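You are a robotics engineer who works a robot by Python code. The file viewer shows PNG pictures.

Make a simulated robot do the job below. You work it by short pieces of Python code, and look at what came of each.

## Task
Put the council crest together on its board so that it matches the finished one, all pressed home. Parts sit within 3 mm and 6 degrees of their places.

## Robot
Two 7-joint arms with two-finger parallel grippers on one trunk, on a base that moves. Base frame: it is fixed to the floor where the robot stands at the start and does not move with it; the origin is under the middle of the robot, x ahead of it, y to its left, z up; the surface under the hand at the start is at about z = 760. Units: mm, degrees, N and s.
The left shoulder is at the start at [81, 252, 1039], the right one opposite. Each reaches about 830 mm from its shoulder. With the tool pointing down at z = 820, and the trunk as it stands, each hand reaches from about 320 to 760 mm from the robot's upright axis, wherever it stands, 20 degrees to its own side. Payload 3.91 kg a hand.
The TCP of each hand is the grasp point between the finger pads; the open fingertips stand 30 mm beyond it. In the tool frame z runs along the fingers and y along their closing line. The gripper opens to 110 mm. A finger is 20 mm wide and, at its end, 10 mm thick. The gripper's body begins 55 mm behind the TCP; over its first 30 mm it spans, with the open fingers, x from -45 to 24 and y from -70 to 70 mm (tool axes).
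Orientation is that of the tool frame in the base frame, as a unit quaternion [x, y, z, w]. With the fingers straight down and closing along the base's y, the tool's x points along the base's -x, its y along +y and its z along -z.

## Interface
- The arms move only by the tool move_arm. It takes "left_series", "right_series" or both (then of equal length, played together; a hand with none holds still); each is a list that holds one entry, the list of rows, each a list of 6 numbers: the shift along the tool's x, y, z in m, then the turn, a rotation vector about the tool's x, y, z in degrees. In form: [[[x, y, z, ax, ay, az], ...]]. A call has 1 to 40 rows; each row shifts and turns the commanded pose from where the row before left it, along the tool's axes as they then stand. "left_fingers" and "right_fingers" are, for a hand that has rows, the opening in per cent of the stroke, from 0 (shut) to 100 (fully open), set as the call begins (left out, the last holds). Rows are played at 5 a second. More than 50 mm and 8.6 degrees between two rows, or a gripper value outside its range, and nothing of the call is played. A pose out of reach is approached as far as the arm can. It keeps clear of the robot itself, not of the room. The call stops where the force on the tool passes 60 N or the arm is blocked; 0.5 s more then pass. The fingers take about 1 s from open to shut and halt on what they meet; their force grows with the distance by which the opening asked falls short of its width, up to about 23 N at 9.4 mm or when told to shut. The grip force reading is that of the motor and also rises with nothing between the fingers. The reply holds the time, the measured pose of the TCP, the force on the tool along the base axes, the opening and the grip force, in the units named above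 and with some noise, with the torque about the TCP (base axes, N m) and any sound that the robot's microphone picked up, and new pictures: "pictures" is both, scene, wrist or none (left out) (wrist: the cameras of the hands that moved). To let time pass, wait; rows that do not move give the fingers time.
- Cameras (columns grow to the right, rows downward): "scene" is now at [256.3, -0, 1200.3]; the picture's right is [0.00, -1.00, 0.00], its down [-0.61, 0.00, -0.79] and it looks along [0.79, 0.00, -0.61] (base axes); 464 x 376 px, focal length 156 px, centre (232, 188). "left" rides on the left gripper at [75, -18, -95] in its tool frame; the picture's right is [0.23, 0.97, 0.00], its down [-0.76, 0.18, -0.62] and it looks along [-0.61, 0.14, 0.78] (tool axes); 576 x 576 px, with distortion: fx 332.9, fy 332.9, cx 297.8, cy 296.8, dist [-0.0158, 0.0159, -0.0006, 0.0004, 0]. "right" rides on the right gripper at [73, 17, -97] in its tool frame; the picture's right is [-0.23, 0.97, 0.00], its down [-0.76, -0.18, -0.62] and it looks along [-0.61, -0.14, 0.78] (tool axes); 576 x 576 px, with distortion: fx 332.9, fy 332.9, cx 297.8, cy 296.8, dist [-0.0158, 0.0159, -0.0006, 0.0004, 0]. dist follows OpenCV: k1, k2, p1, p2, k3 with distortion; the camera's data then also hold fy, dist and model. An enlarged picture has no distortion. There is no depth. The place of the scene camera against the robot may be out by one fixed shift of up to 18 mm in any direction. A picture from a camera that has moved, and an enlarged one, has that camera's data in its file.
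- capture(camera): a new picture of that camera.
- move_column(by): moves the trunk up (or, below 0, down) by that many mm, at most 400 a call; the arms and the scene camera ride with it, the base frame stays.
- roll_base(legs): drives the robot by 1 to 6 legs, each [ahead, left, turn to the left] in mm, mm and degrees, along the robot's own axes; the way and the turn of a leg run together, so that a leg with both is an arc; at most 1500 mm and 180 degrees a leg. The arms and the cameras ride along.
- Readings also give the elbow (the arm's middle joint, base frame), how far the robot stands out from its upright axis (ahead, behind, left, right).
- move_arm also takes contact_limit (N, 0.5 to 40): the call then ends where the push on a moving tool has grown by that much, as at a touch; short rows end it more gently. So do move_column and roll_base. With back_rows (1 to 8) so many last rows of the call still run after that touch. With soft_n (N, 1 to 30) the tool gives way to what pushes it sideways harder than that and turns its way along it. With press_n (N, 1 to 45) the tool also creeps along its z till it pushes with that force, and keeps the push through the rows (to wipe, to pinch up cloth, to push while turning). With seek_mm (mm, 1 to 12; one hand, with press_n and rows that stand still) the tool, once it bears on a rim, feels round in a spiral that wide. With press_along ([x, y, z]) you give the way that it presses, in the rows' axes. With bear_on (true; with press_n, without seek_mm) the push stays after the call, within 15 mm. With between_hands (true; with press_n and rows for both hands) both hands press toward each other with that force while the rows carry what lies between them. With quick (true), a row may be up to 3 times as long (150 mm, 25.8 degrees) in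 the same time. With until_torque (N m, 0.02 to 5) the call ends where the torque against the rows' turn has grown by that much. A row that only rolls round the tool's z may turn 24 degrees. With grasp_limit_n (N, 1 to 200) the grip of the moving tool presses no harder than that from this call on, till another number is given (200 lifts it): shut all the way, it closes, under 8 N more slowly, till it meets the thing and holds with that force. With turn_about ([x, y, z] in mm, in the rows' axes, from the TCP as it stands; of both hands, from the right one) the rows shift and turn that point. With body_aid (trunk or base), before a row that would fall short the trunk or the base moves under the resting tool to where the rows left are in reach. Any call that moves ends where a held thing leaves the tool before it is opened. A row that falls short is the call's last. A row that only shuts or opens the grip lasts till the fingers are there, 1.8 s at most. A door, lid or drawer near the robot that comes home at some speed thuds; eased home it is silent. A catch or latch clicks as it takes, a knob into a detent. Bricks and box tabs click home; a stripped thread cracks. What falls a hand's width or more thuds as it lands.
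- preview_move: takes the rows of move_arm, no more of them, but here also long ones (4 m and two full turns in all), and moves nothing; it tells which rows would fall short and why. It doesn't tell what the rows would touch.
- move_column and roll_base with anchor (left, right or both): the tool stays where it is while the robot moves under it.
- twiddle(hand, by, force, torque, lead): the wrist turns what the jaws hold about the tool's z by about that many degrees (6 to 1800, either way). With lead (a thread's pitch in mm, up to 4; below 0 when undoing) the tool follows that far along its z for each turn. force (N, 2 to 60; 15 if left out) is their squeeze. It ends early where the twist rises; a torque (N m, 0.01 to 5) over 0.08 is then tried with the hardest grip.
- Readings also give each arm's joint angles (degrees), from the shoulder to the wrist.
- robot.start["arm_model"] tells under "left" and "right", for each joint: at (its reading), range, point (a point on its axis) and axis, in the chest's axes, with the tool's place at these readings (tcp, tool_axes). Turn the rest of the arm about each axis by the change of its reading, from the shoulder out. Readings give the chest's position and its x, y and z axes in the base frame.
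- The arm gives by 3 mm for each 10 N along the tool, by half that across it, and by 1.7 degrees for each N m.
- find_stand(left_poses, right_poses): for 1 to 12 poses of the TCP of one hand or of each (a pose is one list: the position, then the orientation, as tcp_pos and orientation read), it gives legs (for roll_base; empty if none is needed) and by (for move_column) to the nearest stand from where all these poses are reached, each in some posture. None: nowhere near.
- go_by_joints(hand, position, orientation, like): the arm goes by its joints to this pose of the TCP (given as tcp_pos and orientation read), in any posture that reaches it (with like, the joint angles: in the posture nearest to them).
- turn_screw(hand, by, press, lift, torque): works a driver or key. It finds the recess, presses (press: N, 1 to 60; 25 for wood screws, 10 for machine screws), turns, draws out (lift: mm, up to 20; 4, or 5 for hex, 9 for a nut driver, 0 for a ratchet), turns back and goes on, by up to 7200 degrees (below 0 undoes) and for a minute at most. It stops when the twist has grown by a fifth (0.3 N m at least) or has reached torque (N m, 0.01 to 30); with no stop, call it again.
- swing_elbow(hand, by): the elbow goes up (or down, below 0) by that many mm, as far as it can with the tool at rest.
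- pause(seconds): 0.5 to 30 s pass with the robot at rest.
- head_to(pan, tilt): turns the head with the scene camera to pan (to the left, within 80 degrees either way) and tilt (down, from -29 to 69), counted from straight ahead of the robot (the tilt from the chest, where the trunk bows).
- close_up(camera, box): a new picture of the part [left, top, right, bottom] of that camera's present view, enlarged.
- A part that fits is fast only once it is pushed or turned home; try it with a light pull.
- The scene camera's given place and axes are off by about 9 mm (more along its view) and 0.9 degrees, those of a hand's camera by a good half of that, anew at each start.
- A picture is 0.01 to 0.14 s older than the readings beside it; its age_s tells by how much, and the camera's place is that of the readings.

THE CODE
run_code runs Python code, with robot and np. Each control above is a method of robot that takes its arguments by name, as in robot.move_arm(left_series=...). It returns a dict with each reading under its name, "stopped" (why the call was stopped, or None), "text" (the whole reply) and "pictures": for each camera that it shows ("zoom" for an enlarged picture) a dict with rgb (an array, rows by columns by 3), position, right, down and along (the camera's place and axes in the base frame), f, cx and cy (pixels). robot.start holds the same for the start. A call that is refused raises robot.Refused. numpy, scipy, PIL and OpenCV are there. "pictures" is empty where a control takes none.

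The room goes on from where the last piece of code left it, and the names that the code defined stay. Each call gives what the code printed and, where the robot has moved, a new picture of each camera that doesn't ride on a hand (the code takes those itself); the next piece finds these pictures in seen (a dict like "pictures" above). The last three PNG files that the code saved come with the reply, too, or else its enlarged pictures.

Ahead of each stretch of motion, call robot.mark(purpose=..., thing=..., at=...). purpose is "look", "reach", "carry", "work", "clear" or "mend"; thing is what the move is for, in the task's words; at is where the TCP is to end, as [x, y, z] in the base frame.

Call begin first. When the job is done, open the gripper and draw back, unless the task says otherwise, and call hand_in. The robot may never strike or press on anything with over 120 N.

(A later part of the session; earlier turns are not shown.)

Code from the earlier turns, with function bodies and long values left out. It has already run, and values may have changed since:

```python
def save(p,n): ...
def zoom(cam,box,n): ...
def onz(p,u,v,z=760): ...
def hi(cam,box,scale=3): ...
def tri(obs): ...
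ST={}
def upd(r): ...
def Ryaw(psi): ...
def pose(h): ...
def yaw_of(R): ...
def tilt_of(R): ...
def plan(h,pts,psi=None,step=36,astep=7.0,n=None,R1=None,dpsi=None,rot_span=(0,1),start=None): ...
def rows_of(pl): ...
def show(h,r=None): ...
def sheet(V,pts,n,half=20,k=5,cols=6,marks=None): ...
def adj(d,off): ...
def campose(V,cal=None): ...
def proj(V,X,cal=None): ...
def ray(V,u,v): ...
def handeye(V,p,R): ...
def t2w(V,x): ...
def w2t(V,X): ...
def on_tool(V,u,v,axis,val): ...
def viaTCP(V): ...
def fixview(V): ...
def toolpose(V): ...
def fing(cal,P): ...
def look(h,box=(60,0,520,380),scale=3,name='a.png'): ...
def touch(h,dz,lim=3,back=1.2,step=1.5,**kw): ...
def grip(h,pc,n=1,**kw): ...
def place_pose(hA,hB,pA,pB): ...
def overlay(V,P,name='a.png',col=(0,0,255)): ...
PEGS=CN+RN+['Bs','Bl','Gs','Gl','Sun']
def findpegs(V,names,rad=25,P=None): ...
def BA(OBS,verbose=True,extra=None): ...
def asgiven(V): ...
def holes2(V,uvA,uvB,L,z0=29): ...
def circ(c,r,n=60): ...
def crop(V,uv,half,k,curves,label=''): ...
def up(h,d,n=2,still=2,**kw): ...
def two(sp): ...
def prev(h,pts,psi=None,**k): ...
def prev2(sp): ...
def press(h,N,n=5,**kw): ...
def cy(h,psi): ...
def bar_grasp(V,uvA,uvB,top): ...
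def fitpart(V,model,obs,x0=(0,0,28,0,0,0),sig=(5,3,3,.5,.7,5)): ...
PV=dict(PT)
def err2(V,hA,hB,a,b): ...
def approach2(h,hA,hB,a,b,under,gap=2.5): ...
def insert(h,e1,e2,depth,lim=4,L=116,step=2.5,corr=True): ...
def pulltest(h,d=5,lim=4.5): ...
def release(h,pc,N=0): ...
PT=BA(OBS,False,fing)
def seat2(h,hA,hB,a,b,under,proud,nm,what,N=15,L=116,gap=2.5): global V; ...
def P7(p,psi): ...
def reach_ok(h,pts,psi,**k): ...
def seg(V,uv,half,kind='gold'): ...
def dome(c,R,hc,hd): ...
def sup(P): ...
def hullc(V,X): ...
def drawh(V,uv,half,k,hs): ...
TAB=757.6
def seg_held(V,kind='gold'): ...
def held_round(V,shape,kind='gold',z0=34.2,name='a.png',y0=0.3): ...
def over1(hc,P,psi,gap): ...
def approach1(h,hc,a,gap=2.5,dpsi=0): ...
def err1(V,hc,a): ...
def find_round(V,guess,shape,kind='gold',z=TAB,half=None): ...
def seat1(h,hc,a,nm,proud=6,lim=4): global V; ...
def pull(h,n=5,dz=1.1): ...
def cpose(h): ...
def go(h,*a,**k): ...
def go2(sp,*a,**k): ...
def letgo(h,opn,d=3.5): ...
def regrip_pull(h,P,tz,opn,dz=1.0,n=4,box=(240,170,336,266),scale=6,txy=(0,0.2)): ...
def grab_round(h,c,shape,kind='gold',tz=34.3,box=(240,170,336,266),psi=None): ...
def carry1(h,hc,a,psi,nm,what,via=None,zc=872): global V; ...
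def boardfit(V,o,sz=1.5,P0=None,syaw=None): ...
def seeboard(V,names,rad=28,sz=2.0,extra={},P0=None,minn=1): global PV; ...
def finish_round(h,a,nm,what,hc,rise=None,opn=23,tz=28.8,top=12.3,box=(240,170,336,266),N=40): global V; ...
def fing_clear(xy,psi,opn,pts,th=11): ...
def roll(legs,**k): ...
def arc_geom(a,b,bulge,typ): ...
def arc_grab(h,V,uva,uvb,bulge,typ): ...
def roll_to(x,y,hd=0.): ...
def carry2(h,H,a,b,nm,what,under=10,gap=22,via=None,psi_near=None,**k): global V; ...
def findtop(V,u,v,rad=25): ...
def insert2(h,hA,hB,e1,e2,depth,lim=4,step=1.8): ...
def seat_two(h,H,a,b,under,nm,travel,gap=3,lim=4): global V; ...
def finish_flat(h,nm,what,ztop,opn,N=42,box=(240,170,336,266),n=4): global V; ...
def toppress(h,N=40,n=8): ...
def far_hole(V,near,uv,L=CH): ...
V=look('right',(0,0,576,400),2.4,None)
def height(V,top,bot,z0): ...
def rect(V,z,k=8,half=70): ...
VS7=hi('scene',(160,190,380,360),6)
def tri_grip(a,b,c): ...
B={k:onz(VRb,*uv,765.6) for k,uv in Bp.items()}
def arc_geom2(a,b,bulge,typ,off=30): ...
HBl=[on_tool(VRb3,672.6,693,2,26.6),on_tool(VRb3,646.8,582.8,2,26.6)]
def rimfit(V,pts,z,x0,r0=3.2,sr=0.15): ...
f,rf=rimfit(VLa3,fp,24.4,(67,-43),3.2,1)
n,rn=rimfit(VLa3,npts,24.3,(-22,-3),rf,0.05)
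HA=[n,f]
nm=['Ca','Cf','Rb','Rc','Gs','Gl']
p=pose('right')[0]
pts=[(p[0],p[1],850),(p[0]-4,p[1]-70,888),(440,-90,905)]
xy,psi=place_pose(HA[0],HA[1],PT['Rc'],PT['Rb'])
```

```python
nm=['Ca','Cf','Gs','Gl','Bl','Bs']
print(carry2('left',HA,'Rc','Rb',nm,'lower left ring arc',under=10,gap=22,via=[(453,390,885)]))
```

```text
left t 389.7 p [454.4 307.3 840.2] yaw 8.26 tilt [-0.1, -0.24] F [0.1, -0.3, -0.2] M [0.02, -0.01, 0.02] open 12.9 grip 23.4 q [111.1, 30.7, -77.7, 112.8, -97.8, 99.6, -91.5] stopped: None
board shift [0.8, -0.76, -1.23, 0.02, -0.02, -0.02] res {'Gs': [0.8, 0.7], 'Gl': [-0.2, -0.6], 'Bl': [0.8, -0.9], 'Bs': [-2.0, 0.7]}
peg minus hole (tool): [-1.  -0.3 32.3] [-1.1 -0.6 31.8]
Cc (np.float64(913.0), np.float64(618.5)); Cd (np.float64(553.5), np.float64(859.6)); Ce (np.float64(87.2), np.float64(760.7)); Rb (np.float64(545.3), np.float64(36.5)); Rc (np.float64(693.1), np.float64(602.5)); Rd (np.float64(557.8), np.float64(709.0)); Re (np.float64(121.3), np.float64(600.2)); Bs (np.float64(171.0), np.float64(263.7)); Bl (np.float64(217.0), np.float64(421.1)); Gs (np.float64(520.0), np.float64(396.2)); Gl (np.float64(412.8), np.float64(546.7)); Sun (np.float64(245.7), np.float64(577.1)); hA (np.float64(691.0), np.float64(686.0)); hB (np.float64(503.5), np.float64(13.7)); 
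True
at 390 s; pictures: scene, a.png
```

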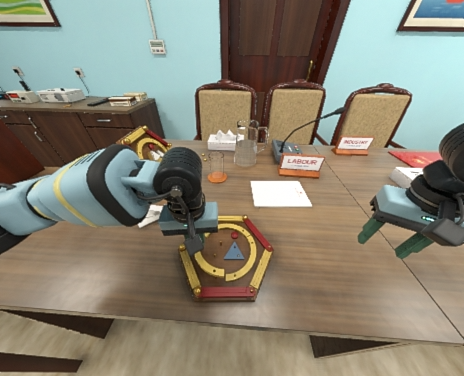

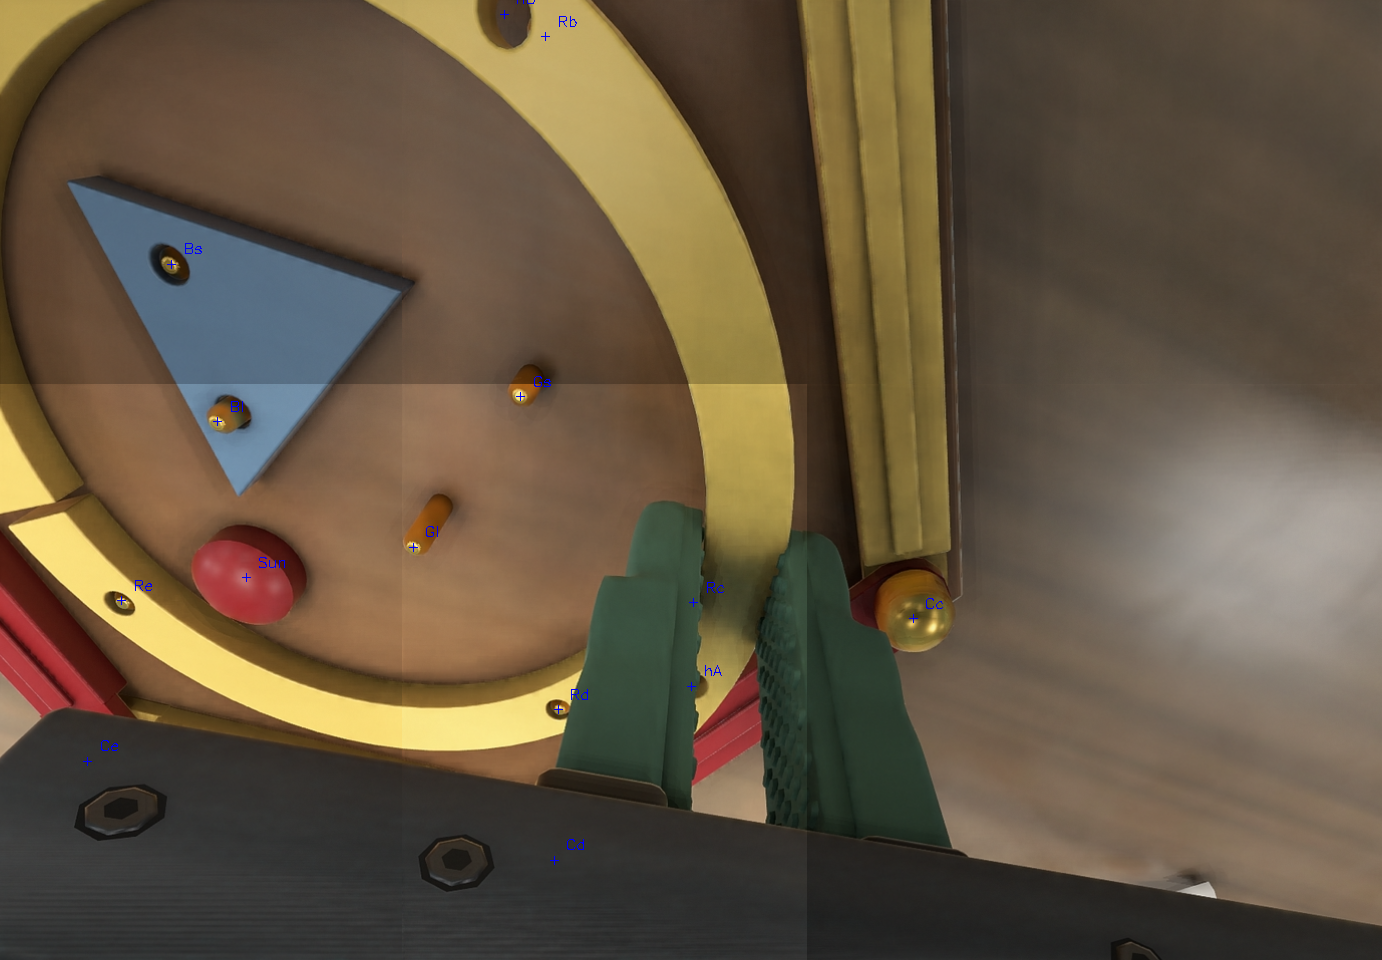

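```python
VArc=V; PArc=dict(PV)
e=seat_two('left',HA,'Rc','Rb',10,['Gs','Gl','Bl','Bs'],8.6,gap=4)
```

```text
left t 391.0 p [454.4 307.4 821.9] yaw 8.26 tilt [-0.1, -0.24] F [-0.5, -0.7, 0.1] M [0.03, 0.0, 0.0] open 12.9 grip 23.1 q [109.5, 30.7, -79.0, 112.3, -99.9, 98.2, -92.1] stopped: None
board shift [-1.01, 0.87, -0.38, 0.02, -0.02, 0.01] res {'Gs': [0.9, 0.4], 'Gl': [-0.6, -0.3], 'Bl': [1.6, -1.2], 'Bs': [-2.0, 0.9]}
peg minus hole (tool): [-0.2  0.7 14.4] [-0.3  0.4 13.9]
left t 393.9 p [455.6 307.4 809.1] yaw 8.60 tilt [-0.12, 0.11] F [0.4, 0.2, 0.8] M [-0.02, -0.02, -0.01] open 12.9 grip 23.8 q [108.2, 31.0, -79.7, 112.1, -101.3, 97.0, -92.2] stopped: stopped in row 11 (left hand): the force on the tool changed by as much as was asked; the commanded pose now lies on the row's line, as far along as the tool got
   sank 12.8
board shift [1.12, -0.98, -0.01, 0.02, -0.03, -0.05] res {'Gs': [0.7, 0.6], 'Gl': [-0.4, -0.4], 'Bl': [1.4, -1.2], 'Bs': [-1.9, 0.8]}
peg minus hole (tool): [-0.2 -0.4  1.4] [-0.1 -0.1  1.5]
at 394 s; pictures: scene, a.png
```

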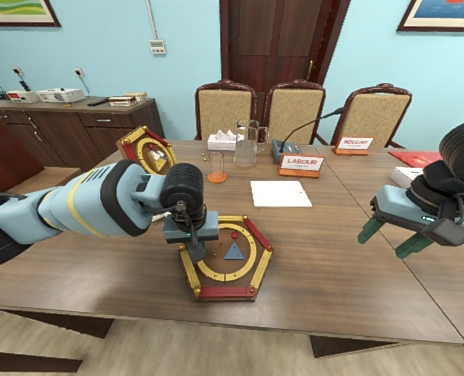

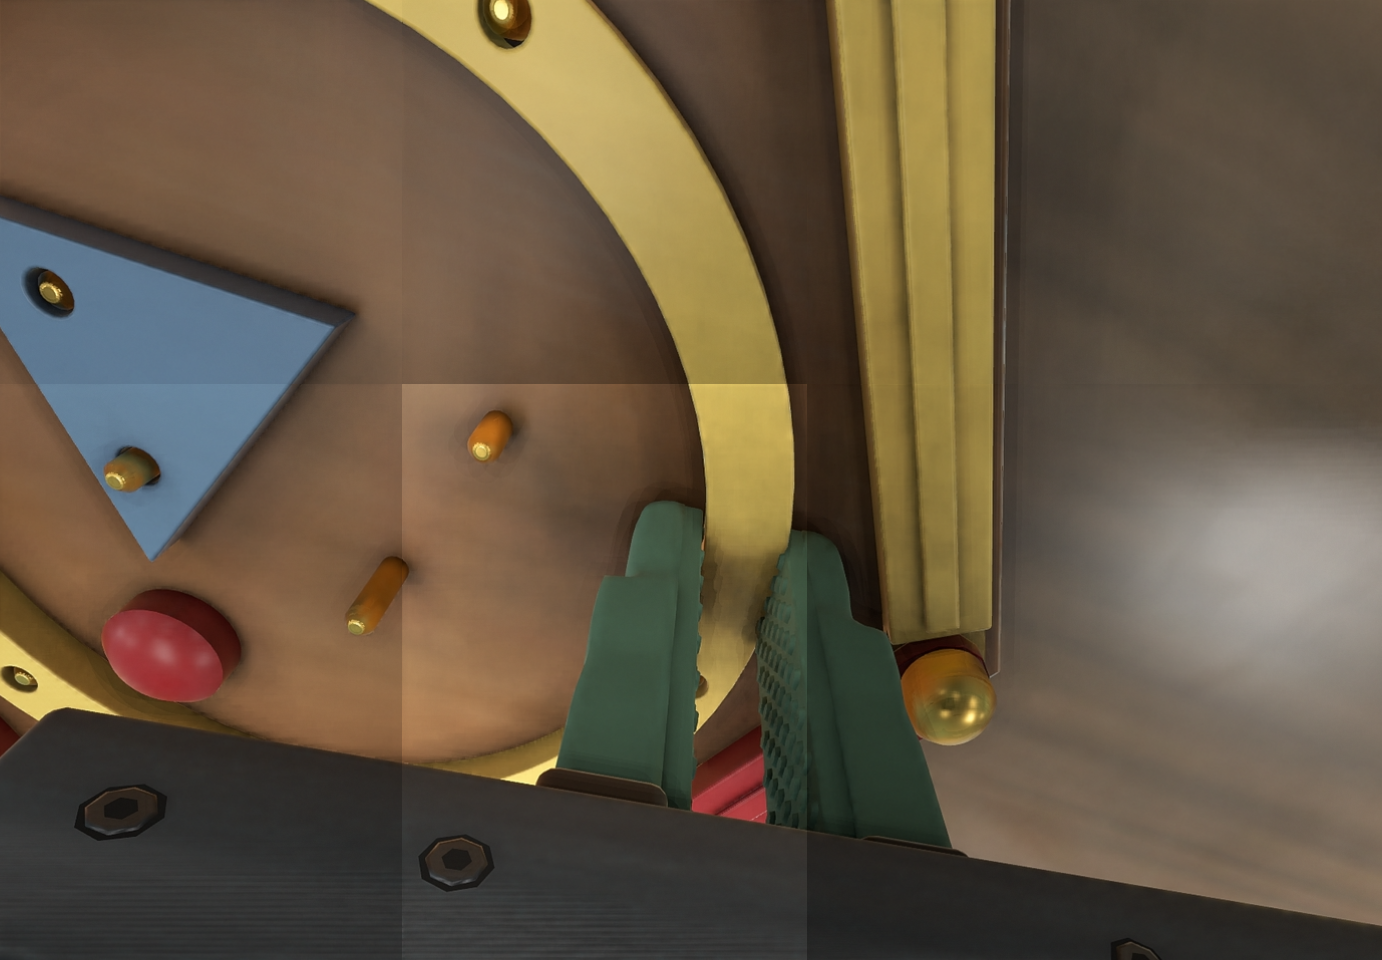

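```python
VArc2=V; PArc2=dict(PV)
robot.mark(purpose='work',thing='press the lower left ring arc home',at=pose('left')[0].tolist())
press('left',15,5)
robot.mark(purpose='clear',thing='lower left ring arc',at=[470,440,905])
release('left',17,15)
p=pose('left')[0]
pts=[(p[0],p[1],852),(p[0]+4,p[1]+45,888),(470,440,905)]
if reach_ok('left',pts,5): go('left',pts,5)
VB8=hi('scene',(168,205,282,312),6); save(VB8,'a.png')
print(onz(VS7,632,42,757.6),onz(VS7,900,15,757.6))
print({k:onz(VS7,*uv,765.6) for k,uv in dict(ap=(956,145),a=(917,130),b=(907,136),c=(912,152),d=(922,160)).items()})
G={k:onz(VS7,*uv,771.8) for k,uv in dict(ap=(917,241),lr=(1073,259),ll=(1036,369),Gl=(962,264),Gs=(1025,323)).items()}; print(G)
print(tri_grip(G['ll'],G['lr'],G['ap']))
```

```text
left t 395.0 p [455.5 307.5 809. ] yaw 8.72 tilt [0.12, -0.11] F [-1.3, 0.1, 15.6] M [0.04, 0.11, -0.03] open 12.9 grip 22.4 q [108.0, 31.1, -79.6, 112.0, -101.4, 96.9, -92.4] stopped: None
left t 395.8 p [456.5 309.  808. ] yaw 8.72 tilt [0.01, -0.11] F [0.1, -0.6, 0.6] M [0.0, 0.02, 0.01] open 18.8 grip 0.1 q [108.0, 31.2, -79.7, 112.2, -101.5, 96.9, -92.3] stopped: None
left t 397.9 p [468.9 439.1 904. ] yaw 5.04 tilt [-0.11, -0.12] F [1.1, 0.3, -0.9] M [-0.02, 0.0, 0.01] open 18.8 grip 0.1 q [118.5, 50.8, -74.5, 115.0, -88.1, 101.9, -111.1] stopped: None
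[ 704.7 -777.2  757.6] [ 743.5 -960.1  757.6]
{'ap': array([ 623.1, -949.2,  765.6]), 'a': array([ 633.1, -930.8,  765.6]), 'b': array([ 628.1, -923.5,  765.6]), 'c': array([ 616.3, -922.3,  765.6]), 'd': array([ 610.8, -925.9,  765.6])}
{'ap': array([ 551.9, -900.9,  771.8]), 'lr': array([ 546. , -975.5,  771.8]), 'll': array([ 486.1, -931.2,  771.8]), 'Gl': array([ 539.6, -918.7,  771.8]), 'Gs': array([ 508.9, -936.1,  771.8])}
(array([ 533.1, -926.4]), np.float64(53.5662428413564), np.float64(63.4461839577191))
at 398 s; pictures: scene, a.png
```

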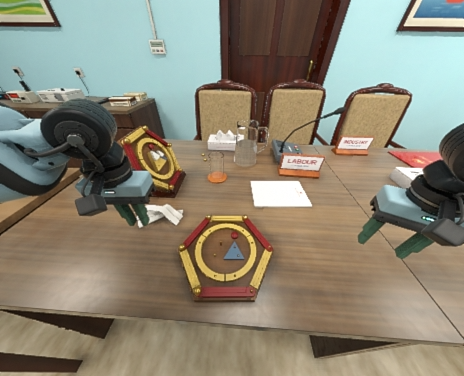

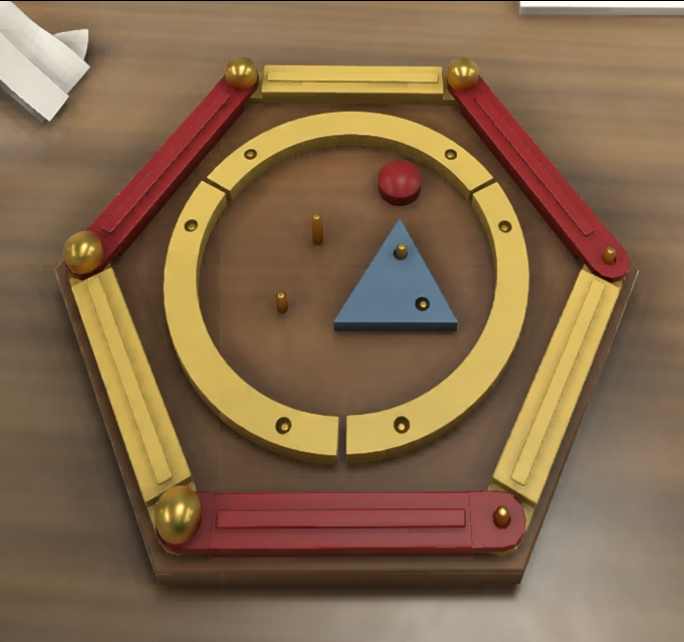

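```python
robot.mark(purpose='reach',thing='gold mountain',at=[531,-924,792])
roll_to(0,-870,0)
VS8=hi('scene',(170,185,310,280),6); save(VS8,'b.png')
pts=[(515,-975,885),(531,-924,850)]
if reach_ok('right',pts+[(531,-924,792)],-36.5): go('right',pts,-36.5,fingers=74,still=1)
VRg=look('right',(0,0,576,400),2.4,'a.png')
print({k:proj(VRg,p) for k,p in G.items()})
```

```text
left t 410.5 p [ 468.7 -511.9  904.9] yaw 4.81 tilt [-0.11, -0.0] F [0.0, 0.2, -0.5] M [0.0, -0.01, -0.03] open 18.8 grip 0.1 q [118.5, 50.8, -74.5, 115.0, -88.1, 102.0, -111.1] stopped: stopped in leg 1: the robot was blocked (the scanner: something stands in the base's way); the commanded pose is now the measured one
right t 410.5 p [  436.8 -1039.8   906. ] yaw -25.29 tilt [0.06, -0.25] F [1.3, 0.2, -0.1] M [0.01, 0.03, 0.01] open 54.6 grip 0.1 q [122.7, 63.0, -79.0, 121.4, -85.1, 99.1, -96.0] stopped: stopped in leg 1: the robot was blocked (the scanner: something stands in the base's way); the commanded pose is now the measured one
[-5.3, -748.5, -0.1] [60.5, -746.8, 1052.9]
right t 412.4 p [ 529.9 -923.4  848.4] yaw -36.47 tilt [0.07, -0.14] F [0.4, -0.9, 0.0] M [-0.02, -0.02, -0.01] open 81.5 grip 0.0 q [118.4, 37.7, -83.8, 99.3, -93.6, 93.8, -82.2] stopped: None
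{'ap': array([868.7, 481.8]), 'lr': array([649.8, 671.9]), 'll': array([551.5, 394.2]), 'Gl': array([776.1, 505.2]), 'Gs': array([624.6, 478.1])}
at 412 s; pictures: scene, b.png, a.png
```

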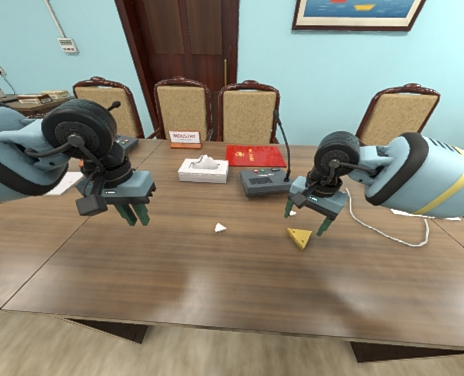

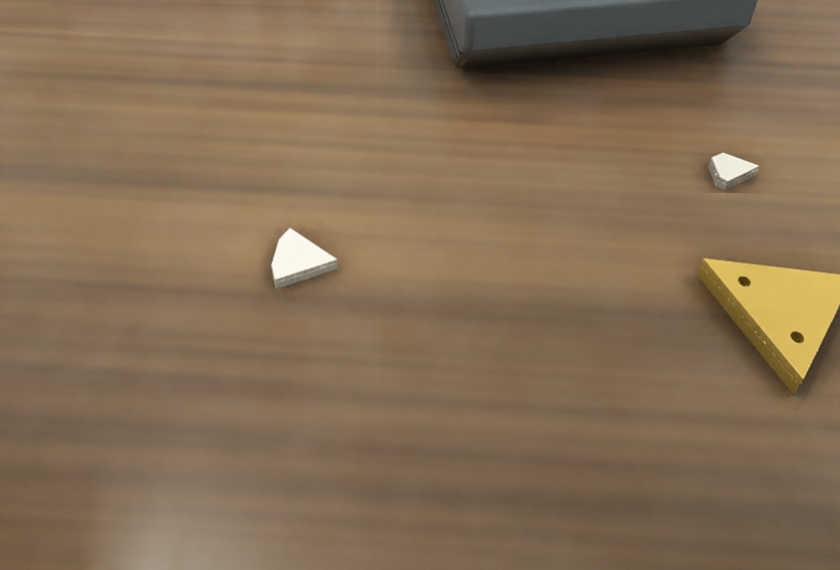

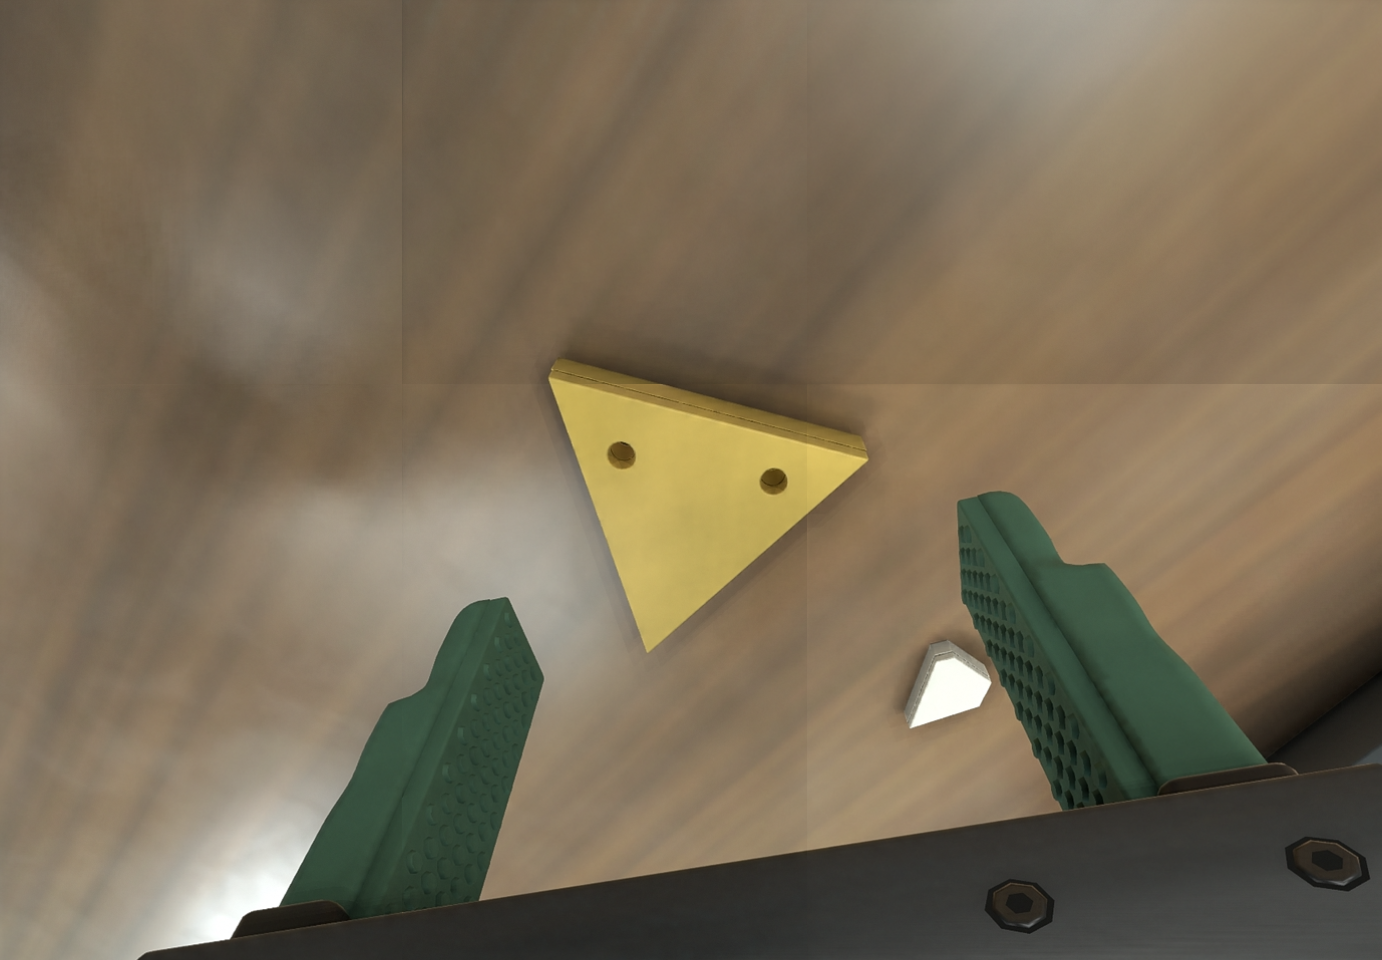

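```python
prev('left',[(600,-850,890),(620,-934,850),(620,-934,792)],-4)
print(robot.find_stand(left_poses=[P7((620,-934,792),-4),P7((620,-934,850),-4)])['text'])
prev('right',[(620,-934,850),(620,-934,792)],-121)
print(ST['stands out'],ST['trunk travel left (down, up)'])
S=robot.capture(camera='right')['pictures']['right']; save(S,'a.png')
S=robot.capture(camera='left')['pictures']['left']; save(S,'b.png')
```

```text
left hand would fall short: row 12, 13, 14, 15 (row 12: the arm would meet the robot's body; short by 33.0 mm and 1.0 degrees; no clear posture reaches the last pose from here; it does with the base 0.0 mm ahead and -200.0 to the left; with body_aid the robot looks for a place from which the rows are in reach)
legs: [[225.0, -75.0, 0.0]]
by: 0.0
every row is in reach
[587.0, 315.0, 563.0, 500.0] [-303.0, 211.0]
at 412 s; pictures: scene, a.png, b.png
```

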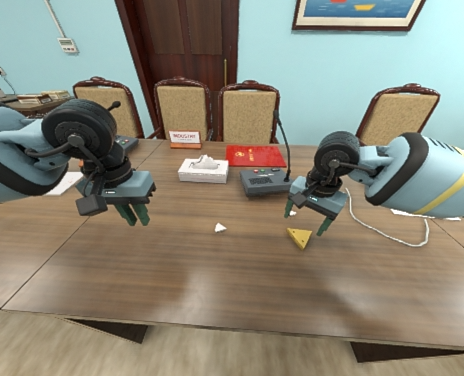

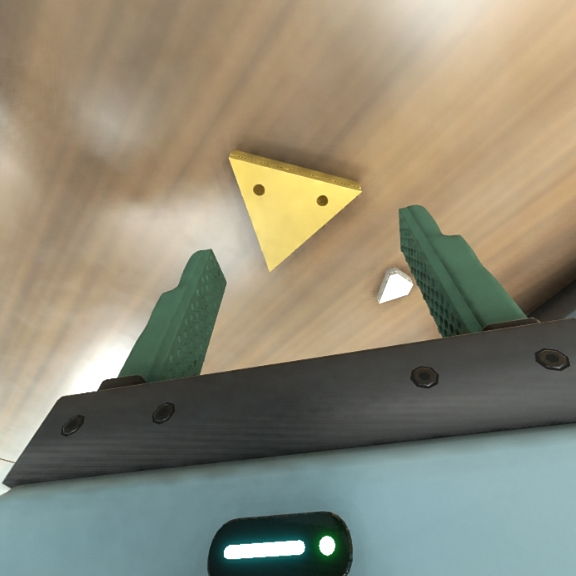

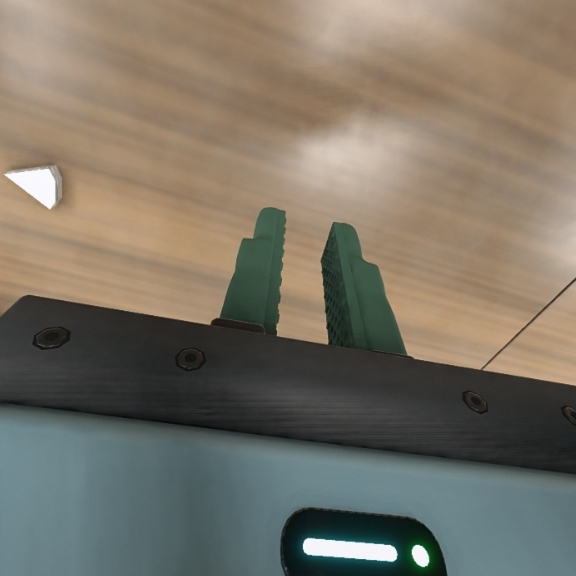

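```python
Z=look('right',(348,238,444,334),6,'a.png')
Zg=look('right',(220,140,372,280),6,'b.png')
print(Z['rgb'].shape)
ZL=look('left',(0,140,96,236),6,'c.png')
```

```text
(576, 576, 3)
at 412 s; pictures: a.png, b.png, c.png
```

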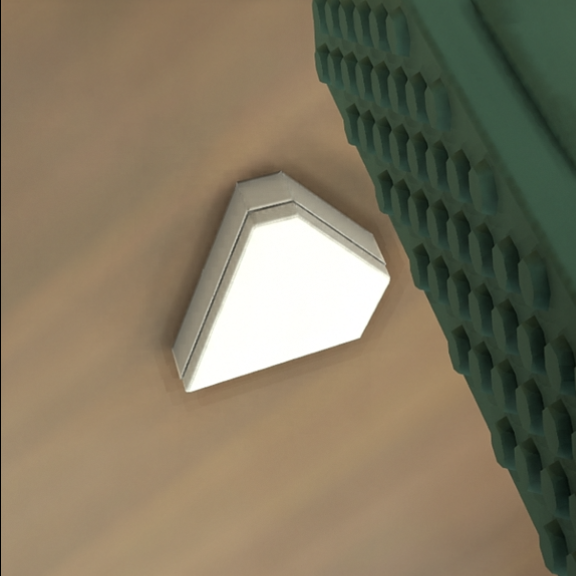

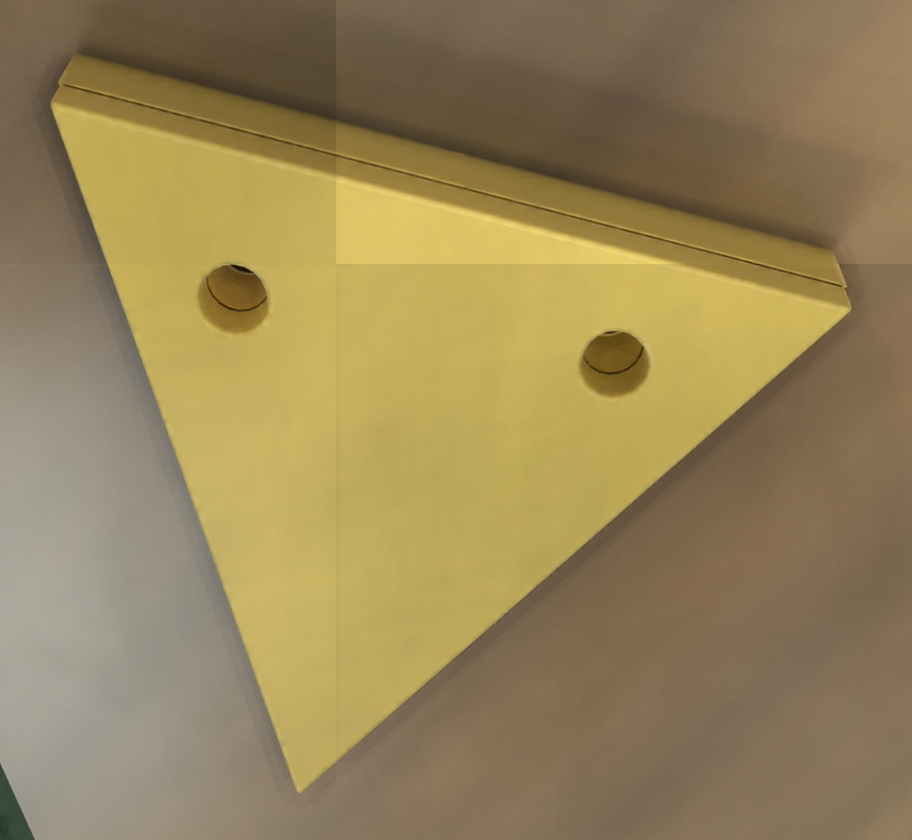

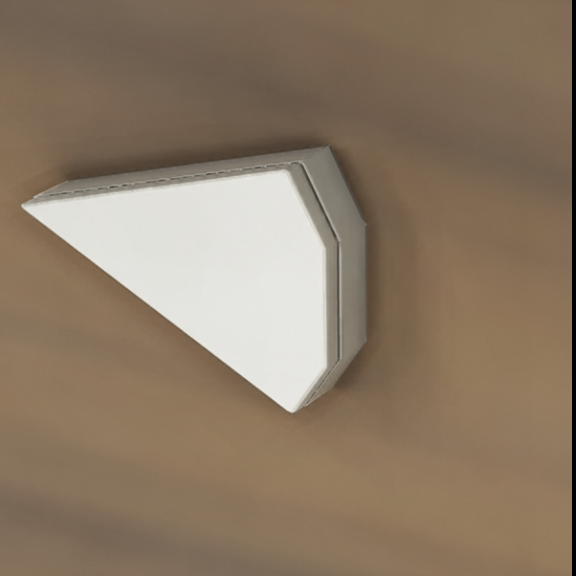

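```python
print('h small',height(Z,(251,223),(237,184),TAB),height(Z,(186,393),(173,348),TAB),height(Z,(298,217),(282,171),TAB))
print('h large',height(ZL,(325,247),(366,226),TAB),height(ZL,(328,368),(367,341),TAB),height(ZL,(289,168),(329,146),TAB))
print('h gold',height(Zg,(51,103),(73,54),TAB),height(Zg,(851,309),(834,251),TAB))
def local(P,ap,b1,b2):
    m=(P[b1]+P[b2])/2; d=(P[b1]-P[b2])[:2]; d/=np.linalg.norm(d); n=np.array([-d[1],d[0]])
    if n@(P[ap]-m)[:2]<0: n=-n
    R=np.array([n,[-n[1],n[0]]]); print('up',round(np.degrees(np.arctan2(n[1],n[0])),1),'axis',round(np.degrees(np.arctan2(*(P[ap]-m)[1::-1])),1),{k:np.round(R@(v-P[ap])[:2],1).tolist() for k,v in P.items()})
SS={k:onz(Z,*uv,TAB+8) for k,uv in dict(ap=(186,393),s1=(251,223),b1=(298,217),b2=(391,278),s2=(360,338)).items()}; print(SS); local(SS,'ap','s1','s2')
SL={k:onz(ZL,*uv,TAB+8) for k,uv in dict(ap=(19,206),s1=(289,168),b1=(325,247),b2=(328,368),s2=(293,414)).items()}; print(SL); local(SL,'ap','s1','s2')
G={k:onz(Zg,*uv,TAB+14.2) for k,uv in dict(ap=(852,309),lr=(299,794),ll=(51,103),Gl=(614.5,364),Gs=(233.5,298)).items()}; print(G); local(G,'ap','ll','lr'); print(np.linalg.norm(G['Gl']-G['Gs']))
local(B,'ap','ll','lr')
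```

```text
h small 7.7210781296093955 8.518766261140854 8.958119580182142
h large 8.185989505994371 8.5816177215263 8.107406098449019
h gold 14.114070555242847 14.21540366848319
{'ap': array([ 618.9, -946. ,  765.6]), 's1': array([ 605.9, -925.3,  765.6]), 'b1': array([ 609.2, -921.4,  765.6]), 'b2': array([ 623.7, -920. ,  765.6]), 's2': array([ 627.9, -927.7,  765.6])}
up -96.2 axis -84.2 {'ap': [0.0, 0.0], 's1': [-19.3, -15.1], 'b1': [-23.4, -12.3], 'b2': [-26.4, 2.0], 's2': [-19.3, 7.0]}
{'ap': array([ 542.2, -709.5,  765.6]), 's1': array([ 527.7, -678.7,  765.6]), 'b1': array([ 536.4, -675.9,  765.6]), 'b2': array([ 552.6, -677.4,  765.6]), 's2': array([ 560.5, -682.4,  765.6])}
up -96.4 axis -93.7 {'ap': [0.0, 0.0], 's1': [-29.0, -17.9], 'b1': [-32.8, -9.5], 'b2': [-33.0, 6.7], 's2': [-29.0, 15.1]}
{'ap': array([ 548. , -897.4,  771.8]), 'lr': array([ 541.9, -971.1,  771.8]), 'll': array([ 483.6, -928.7,  771.8]), 'Gl': array([ 535.3, -914.8,  771.8]), 'Gs': array([ 505.2, -932.3,  771.8])}
up 53.9 axis 56.1 {'ap': [0.0, 0.0], 'lr': [-63.2, -38.4], 'll': [-63.2, 33.6], 'Gl': [-21.6, 0.0], 'Gs': [-53.5, 14.1]}
34.80438799707479
up 35.3 axis 32.3 {'ap': [0.0, 0.0], 'lr': [-48.0, -23.7], 'll': [-48.0, 28.6], 'Bl': [-17.1, -0.1], 'Bs': [-40.1, -9.2]}
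at 412 s; pictures: none, as the robot has not moved
```

```python
SM={'ap':(0,0),'s1':(-21.85,-10.95),'b1':(-25.4,-7.3),'b2':(-25.4,7.3),'s2':(-17.3,10.7),'hole':(-17.4,0)}
def pose2(model,P):
    ks=[k for k in P if k in model]; a=np.array([model[k] for k in ks],float); b=np.array([P[k][:2] for k in ks])
    A,Bq=a-a.mean(0),b-b.mean(0); th=np.arctan2((A[:,0]*Bq[:,1]-A[:,1]*Bq[:,0]).sum(),(A*Bq).sum())
    R=np.array([[np.cos(th),-np.sin(th)],[np.sin(th),np.cos(th)]]); t=b.mean(0)-R@a.mean(0)
    print('up',round(np.degrees(th),1),'res',np.round(a@R.T+t-b,1).tolist()); return (lambda q:R@np.array(q,float)+t),np.degrees(th)
gS=15.5*np.array([-0.894,-0.448])-8.95*np.array([0.448,-0.894])
tf,th=pose2(SM,SS); g=tf(gS); psi=th+26.6; print(g,psi)
robot.mark(purpose='reach',thing='small snow cap',at=[g[0],g[1],792])
pts=[((531+g[0])/2,(-924+g[1])/2,849),(g[0],g[1],834)]
if reach_ok('right',pts+[(g[0],g[1],792)],psi): go('right',pts,psi,fingers=28,still=2)
Z2=look('right',(258,150,354,246),6,'a.png'); print({k:proj(Z2,p) for k,p in SS.items()})
```

```text
up -84.5 res [[0.0, 0.1], [-0.0, -0.0], [-0.0, 0.0], [0.0, 0.0], [0.0, -0.1]]
[ 618.2 -928.1] -57.87455152480569
right t 414.3 p [ 620.2 -929.5  835.5] yaw -57.80 tilt [0.16, 0.04] F [0.1, -0.2, -0.2] M [0.01, 0.01, 0.03] open 31.5 grip 0.2 q [117.9, 27.6, -83.7, 73.4, -95.6, 92.3, -76.8] stopped: None
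{'ap': array([210.4, 521.3]), 's1': array([143.8, 274.6]), 'b1': array([193.8, 245.5]), 'b2': array([356.8, 283.6]), 's2': array([370.1, 376.6])}
at 414 s; pictures: scene, a.png
```

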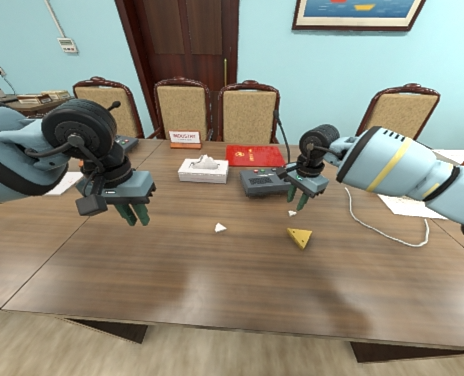

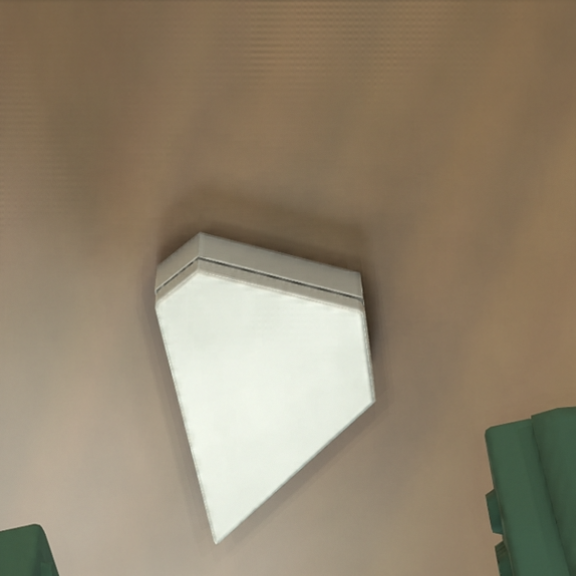

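```python
uv=dict(ap=(216,546),s1=(155,306),b1=(199,273),b2=(363,311),s2=(375.5,402))
print(height(Z2,(199,273),(200,232),TAB),height(Z2,(363,311),(359,273),TAB))
S2={k:onz(Z2,*q,TAB+8.3) for k,q in uv.items()}; local(S2,'ap','b1','b2')
tf,th=pose2(SM,S2); g=tf(gS); psi=th+26.6; print(g,psi)
go('right',[(g[0],g[1],792.1)],cy('right',psi),step=20,still=1); grip('right',0)
Z3=look('right',(252,180,348,310),6,'a.png')
```

```text
9.687481192398195 8.765257065264223
up -84.5 axis -84.5 {'ap': [0.0, 0.0], 's1': [-21.8, -10.5], 'b1': [-25.6, -7.4], 'b2': [-25.6, 7.4], 's2': [-17.6, 10.7]}
up -84.3 res [[0.1, 0.1], [-0.4, 0.1], [0.2, -0.1], [0.0, -0.0], [0.1, -0.2]]
[ 619.6 -930.2] -57.7325786639123
right t 415.8 p [ 620.2 -927.6  791.7] yaw -57.80 tilt [0.16, 0.04] F [0.4, 0.6, -0.4] M [-0.05, -0.03, 0.0] open 31.5 grip 0.1 q [114.2, 27.2, -85.0, 72.6, -97.9, 88.4, -77.2] stopped: None
right t 416.4 p [ 620.2 -927.6  791.6] yaw -57.80 tilt [0.16, 0.04] F [0.0, 0.1, -0.5] M [0.01, -0.01, 0.04] open 17.0 grip 23.3 q [114.2, 27.2, -85.0, 72.6, -97.9, 88.4, -77.2] stopped: None
at 416 s; pictures: scene, a.png
```

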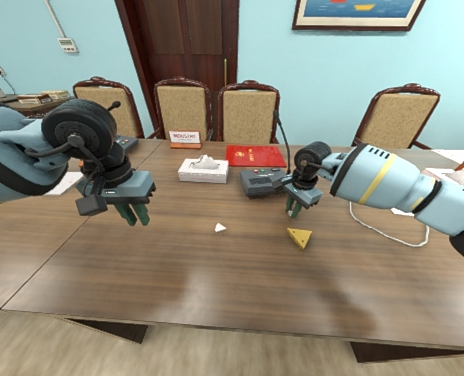

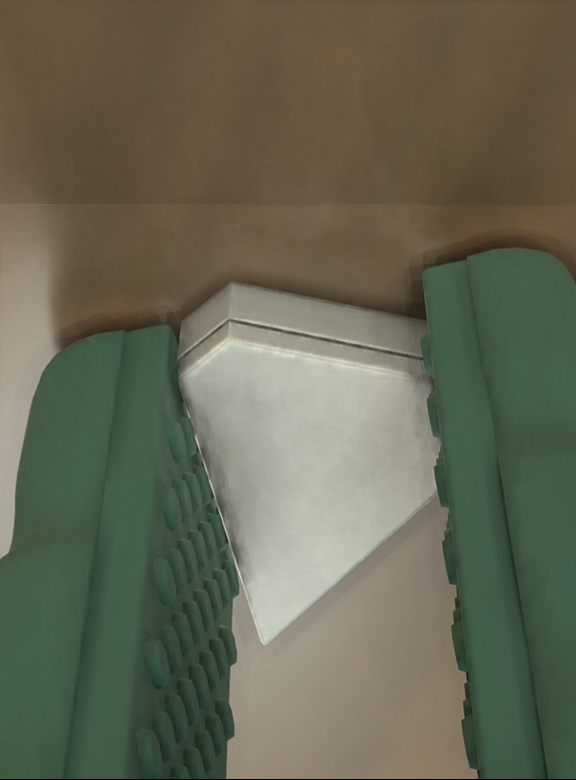

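```python
pr=pose('right')[0]; by=ST['robot x, y, heading'][1]
robot.mark(purpose='carry',thing='small snow cap',at=[471,211,818])
pts=[(pr[0]-8,pr[1]+2,842),(540,by-150,878),(455,by-100,885)]
if reach_ok('right',pts,20,rot_span=(0.1,1)): go('right',pts,20,rot_span=(0.1,1))
roll_to(0,200,0)
Z4=look('right',(252,200,348,296),6,'a.png')
```

```text
right t 419.9 p [ 454.4 -848.   887.1] yaw 19.81 tilt [-0.06, 0.34] F [0.6, 0.6, -0.1] M [-0.02, 0.03, -0.01] open 17.0 grip 23.0 q [121.5, 30.9, -81.6, 111.8, -88.6, 97.6, -119.1] stopped: None
left t 428.4 p [476.3 420.7 904.6] yaw 4.70 tilt [-0.11, -0.0] F [0.7, 0.0, 0.1] M [-0.02, -0.01, 0.0] open 18.8 grip 0.2 q [118.5, 50.8, -74.4, 115.0, -88.0, 102.0, -111.1] stopped: None
right t 428.4 p [460.9  84.4 887.3] yaw 19.70 tilt [-0.04, 0.23] F [0.0, -0.6, -0.4] M [0.02, 0.02, 0.01] open 17.0 grip 23.2 q [121.5, 30.9, -81.6, 111.7, -88.6, 97.6, -119.0] stopped: None
[1.6, 189.1, -0.4] [67.3, 186.9, 1051.9]
at 428 s; pictures: scene, a.png
```

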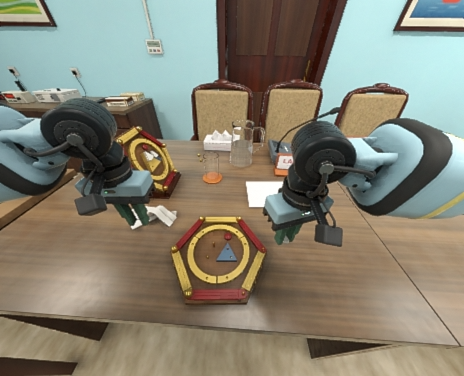

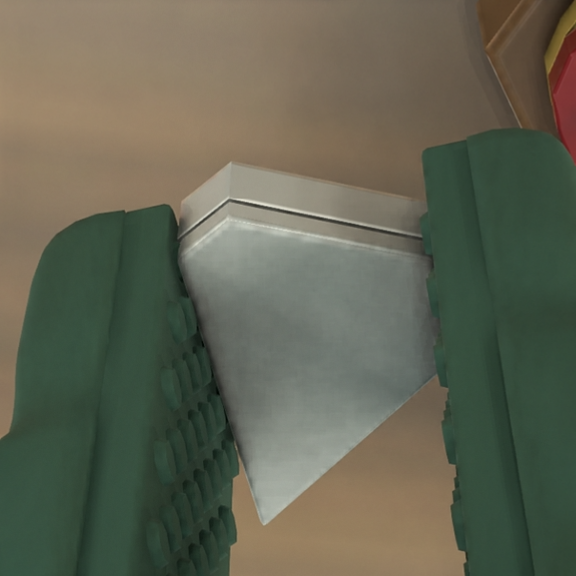

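```python
for zt in (25.2,25.8,26.4):
    Q={k:on_tool(Z4,*q,2,zt) for k,q in dict(ap=(264,527),s1=(178,259),b1=(228,219),bx=(430,256),lx=(436,376)).items()}
    print(zt,{k:v[:2].round(1).tolist() for k,v in Q.items()},'bottom b1',[on_tool(Z4,232,162,2,z).round(1).tolist() for z in(33.6,34.2,34.8)])
    # tool -> a frame seen from above (forward, left)
    F={k:np.array([-v[0],v[1],0]) for k,v in Q.items()}; local(F,'ap','b1','bx')
    tf,th=pose2(SM,{k:F[k] for k in('ap','s1','b1')}); print(tf(SM['hole']))
print('board up',np.degrees(np.arctan2(*((PT['Cd']+PT['Ce']-PT['Ca']-PT['Cb'])[1::-1]))))
Pb={k:onz(VArc,*q,PArc['Bs'][2]+0.7) for k,q in dict(ap=(239,495),lr=(67,181),ll=(399,291)).items()}; Pb['Bl']=PArc['Bl']; local(Pb,'ap','ll','lr')
print('board up then',np.degrees(np.arctan2(*((PArc['Cd']+PArc['Ce']-PArc['Ca']-PArc['Cb'])[1::-1]))))
```

```text
25.2 {'ap': [-16.4, -8.4], 's1': [7.8, -8.8], 'b1': [10.0, -4.6], 'bx': [4.0, 8.5], 'lx': [-5.9, 7.1]} bottom b1 [[10.2, -4.5, 33.6], [9.9, -4.5, 34.2], [9.6, -4.6, 34.8]]
up -24.9 axis -23.9 {'ap': [0.0, 0.0], 's1': [-21.8, -10.5], 'b1': [-25.5, -7.6], 'bx': [-25.5, 6.8], 'lx': [-16.0, 9.6]}
up -24.8 res [[0.0, 0.1], [-0.3, -0.3], [0.3, 0.3]]
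[ 0.6 -1. ]
25.8 {'ap': [-16.8, -8.5], 's1': [7.5, -8.9], 'b1': [9.7, -4.7], 'bx': [3.6, 8.4], 'lx': [-6.2, 7.0]} bottom b1 [[10.2, -4.5, 33.6], [9.9, -4.5, 34.2], [9.6, -4.6, 34.8]]
up -24.9 axis -23.9 {'ap': [0.0, 0.0], 's1': [-21.9, -10.5], 'b1': [-25.7, -7.7], 'bx': [-25.7, 6.8], 'lx': [-16.1, 9.7]}
up -24.8 res [[-0.1, 0.1], [-0.2, -0.3], [0.3, 0.3]]
[ 0.9 -1.1]
26.4 {'ap': [-17.2, -8.6], 's1': [7.2, -9.0], 'b1': [9.4, -4.8], 'bx': [3.3, 8.4], 'lx': [-6.6, 7.0]} bottom b1 [[10.2, -4.5, 33.6], [9.9, -4.5, 34.2], [9.6, -4.6, 34.8]]
up -24.9 axis -23.9 {'ap': [0.0, 0.0], 's1': [-22.0, -10.6], 'b1': [-25.8, -7.7], 'bx': [-25.8, 6.8], 'lx': [-16.2, 9.7]}
up -24.8 res [[-0.2, 0.1], [-0.2, -0.3], [0.4, 0.2]]
[ 1.3 -1.3]
board up 3.1085337526168315
up 3.5 axis 0.8 {'ap': [0.0, 0.0], 'lr': [-48.3, -23.9], 'll': [-48.3, 28.3], 'Bl': [-17.5, -0.5]}
board up then 3.0874208139385124
at 428 s; pictures: none, as the robot has not moved
```

```python
hS=np.array([-0.9,-1.1,34.2]); psi=28.0
g=over1(hS,PT['Bl'],psi,22); print(g)
pts=[(466,150,880),g]
if reach_ok('right',pts+[g-[0,0,30]],psi):
    go('right',pts,psi,still=1)
    V=look('right',(0,0,576,400),2.4); seeboard(V,['Cf','Gs','Gl','Bs','Bl','Ca'],P0=PT,rad=30); err1(V,hS,'Bl')
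    overlay(V,{**PV,'h':t2w(V,hS)})
def bup(V,P): 
    d=toolpose(V)[1].inv().apply(P['Cd']+P['Ce']-P['Ca']-P['Cb']); return np.degrees(np.arctan2(d[1],-d[0]))
print('board up in the hand',bup(V,PV))
```

```text
[469.2 213.7 846.4]
right t 430.0 p [471.4 214.  844.2] yaw 27.77 tilt [0.11, 0.03] F [-0.5, -0.4, -0.1] M [0.01, 0.01, 0.02] open 17.0 grip 22.6 q [118.6, 9.1, -85.6, 94.8, -94.6, 94.1, -122.6] stopped: None
(only 2 pegs)
board shift [1.41, 0.3, -1.17, -0.01, -0.0, 0.16] res {'Cf': [-0.0, -0.1], 'Gs': [0.1, 0.2]}
peg tip minus hole mouth (tool): [ 0.7  0.5 20.9]
Cc (np.float64(1341.0), np.float64(642.0)); Cd (np.float64(935.7), np.float64(892.4)); Ce (np.float64(537.0), np.float64(839.0)); Cf (np.float64(262.3), np.float64(443.9)); Ra (np.float64(829.5), np.float64(116.3)); Rb (np.float64(1091.9), np.float64(181.3)); Rc (np.float64(1112.1), np.float64(647.0)); Rd (np.float64(960.0), np.float64(754.6)); Re (np.float64(589.8), np.float64(697.0)); Rf (np.float64(503.4), np.float64(539.2)); Bs (np.float64(707.8), np.float64(410.6)); Bl (np.float64(729.6), np.float64(538.2)); Gs (np.float64(1000.6), np.float64(485.2)); Gl (np.float64(890.6), np.float64(627.6)); Sun (np.float64(697.1), np.float64(665.5)); h (np.float64(728.8), np.float64(591.3)); 
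board up in the hand -24.496108221602515
at 430 s; pictures: scene, a.png
```

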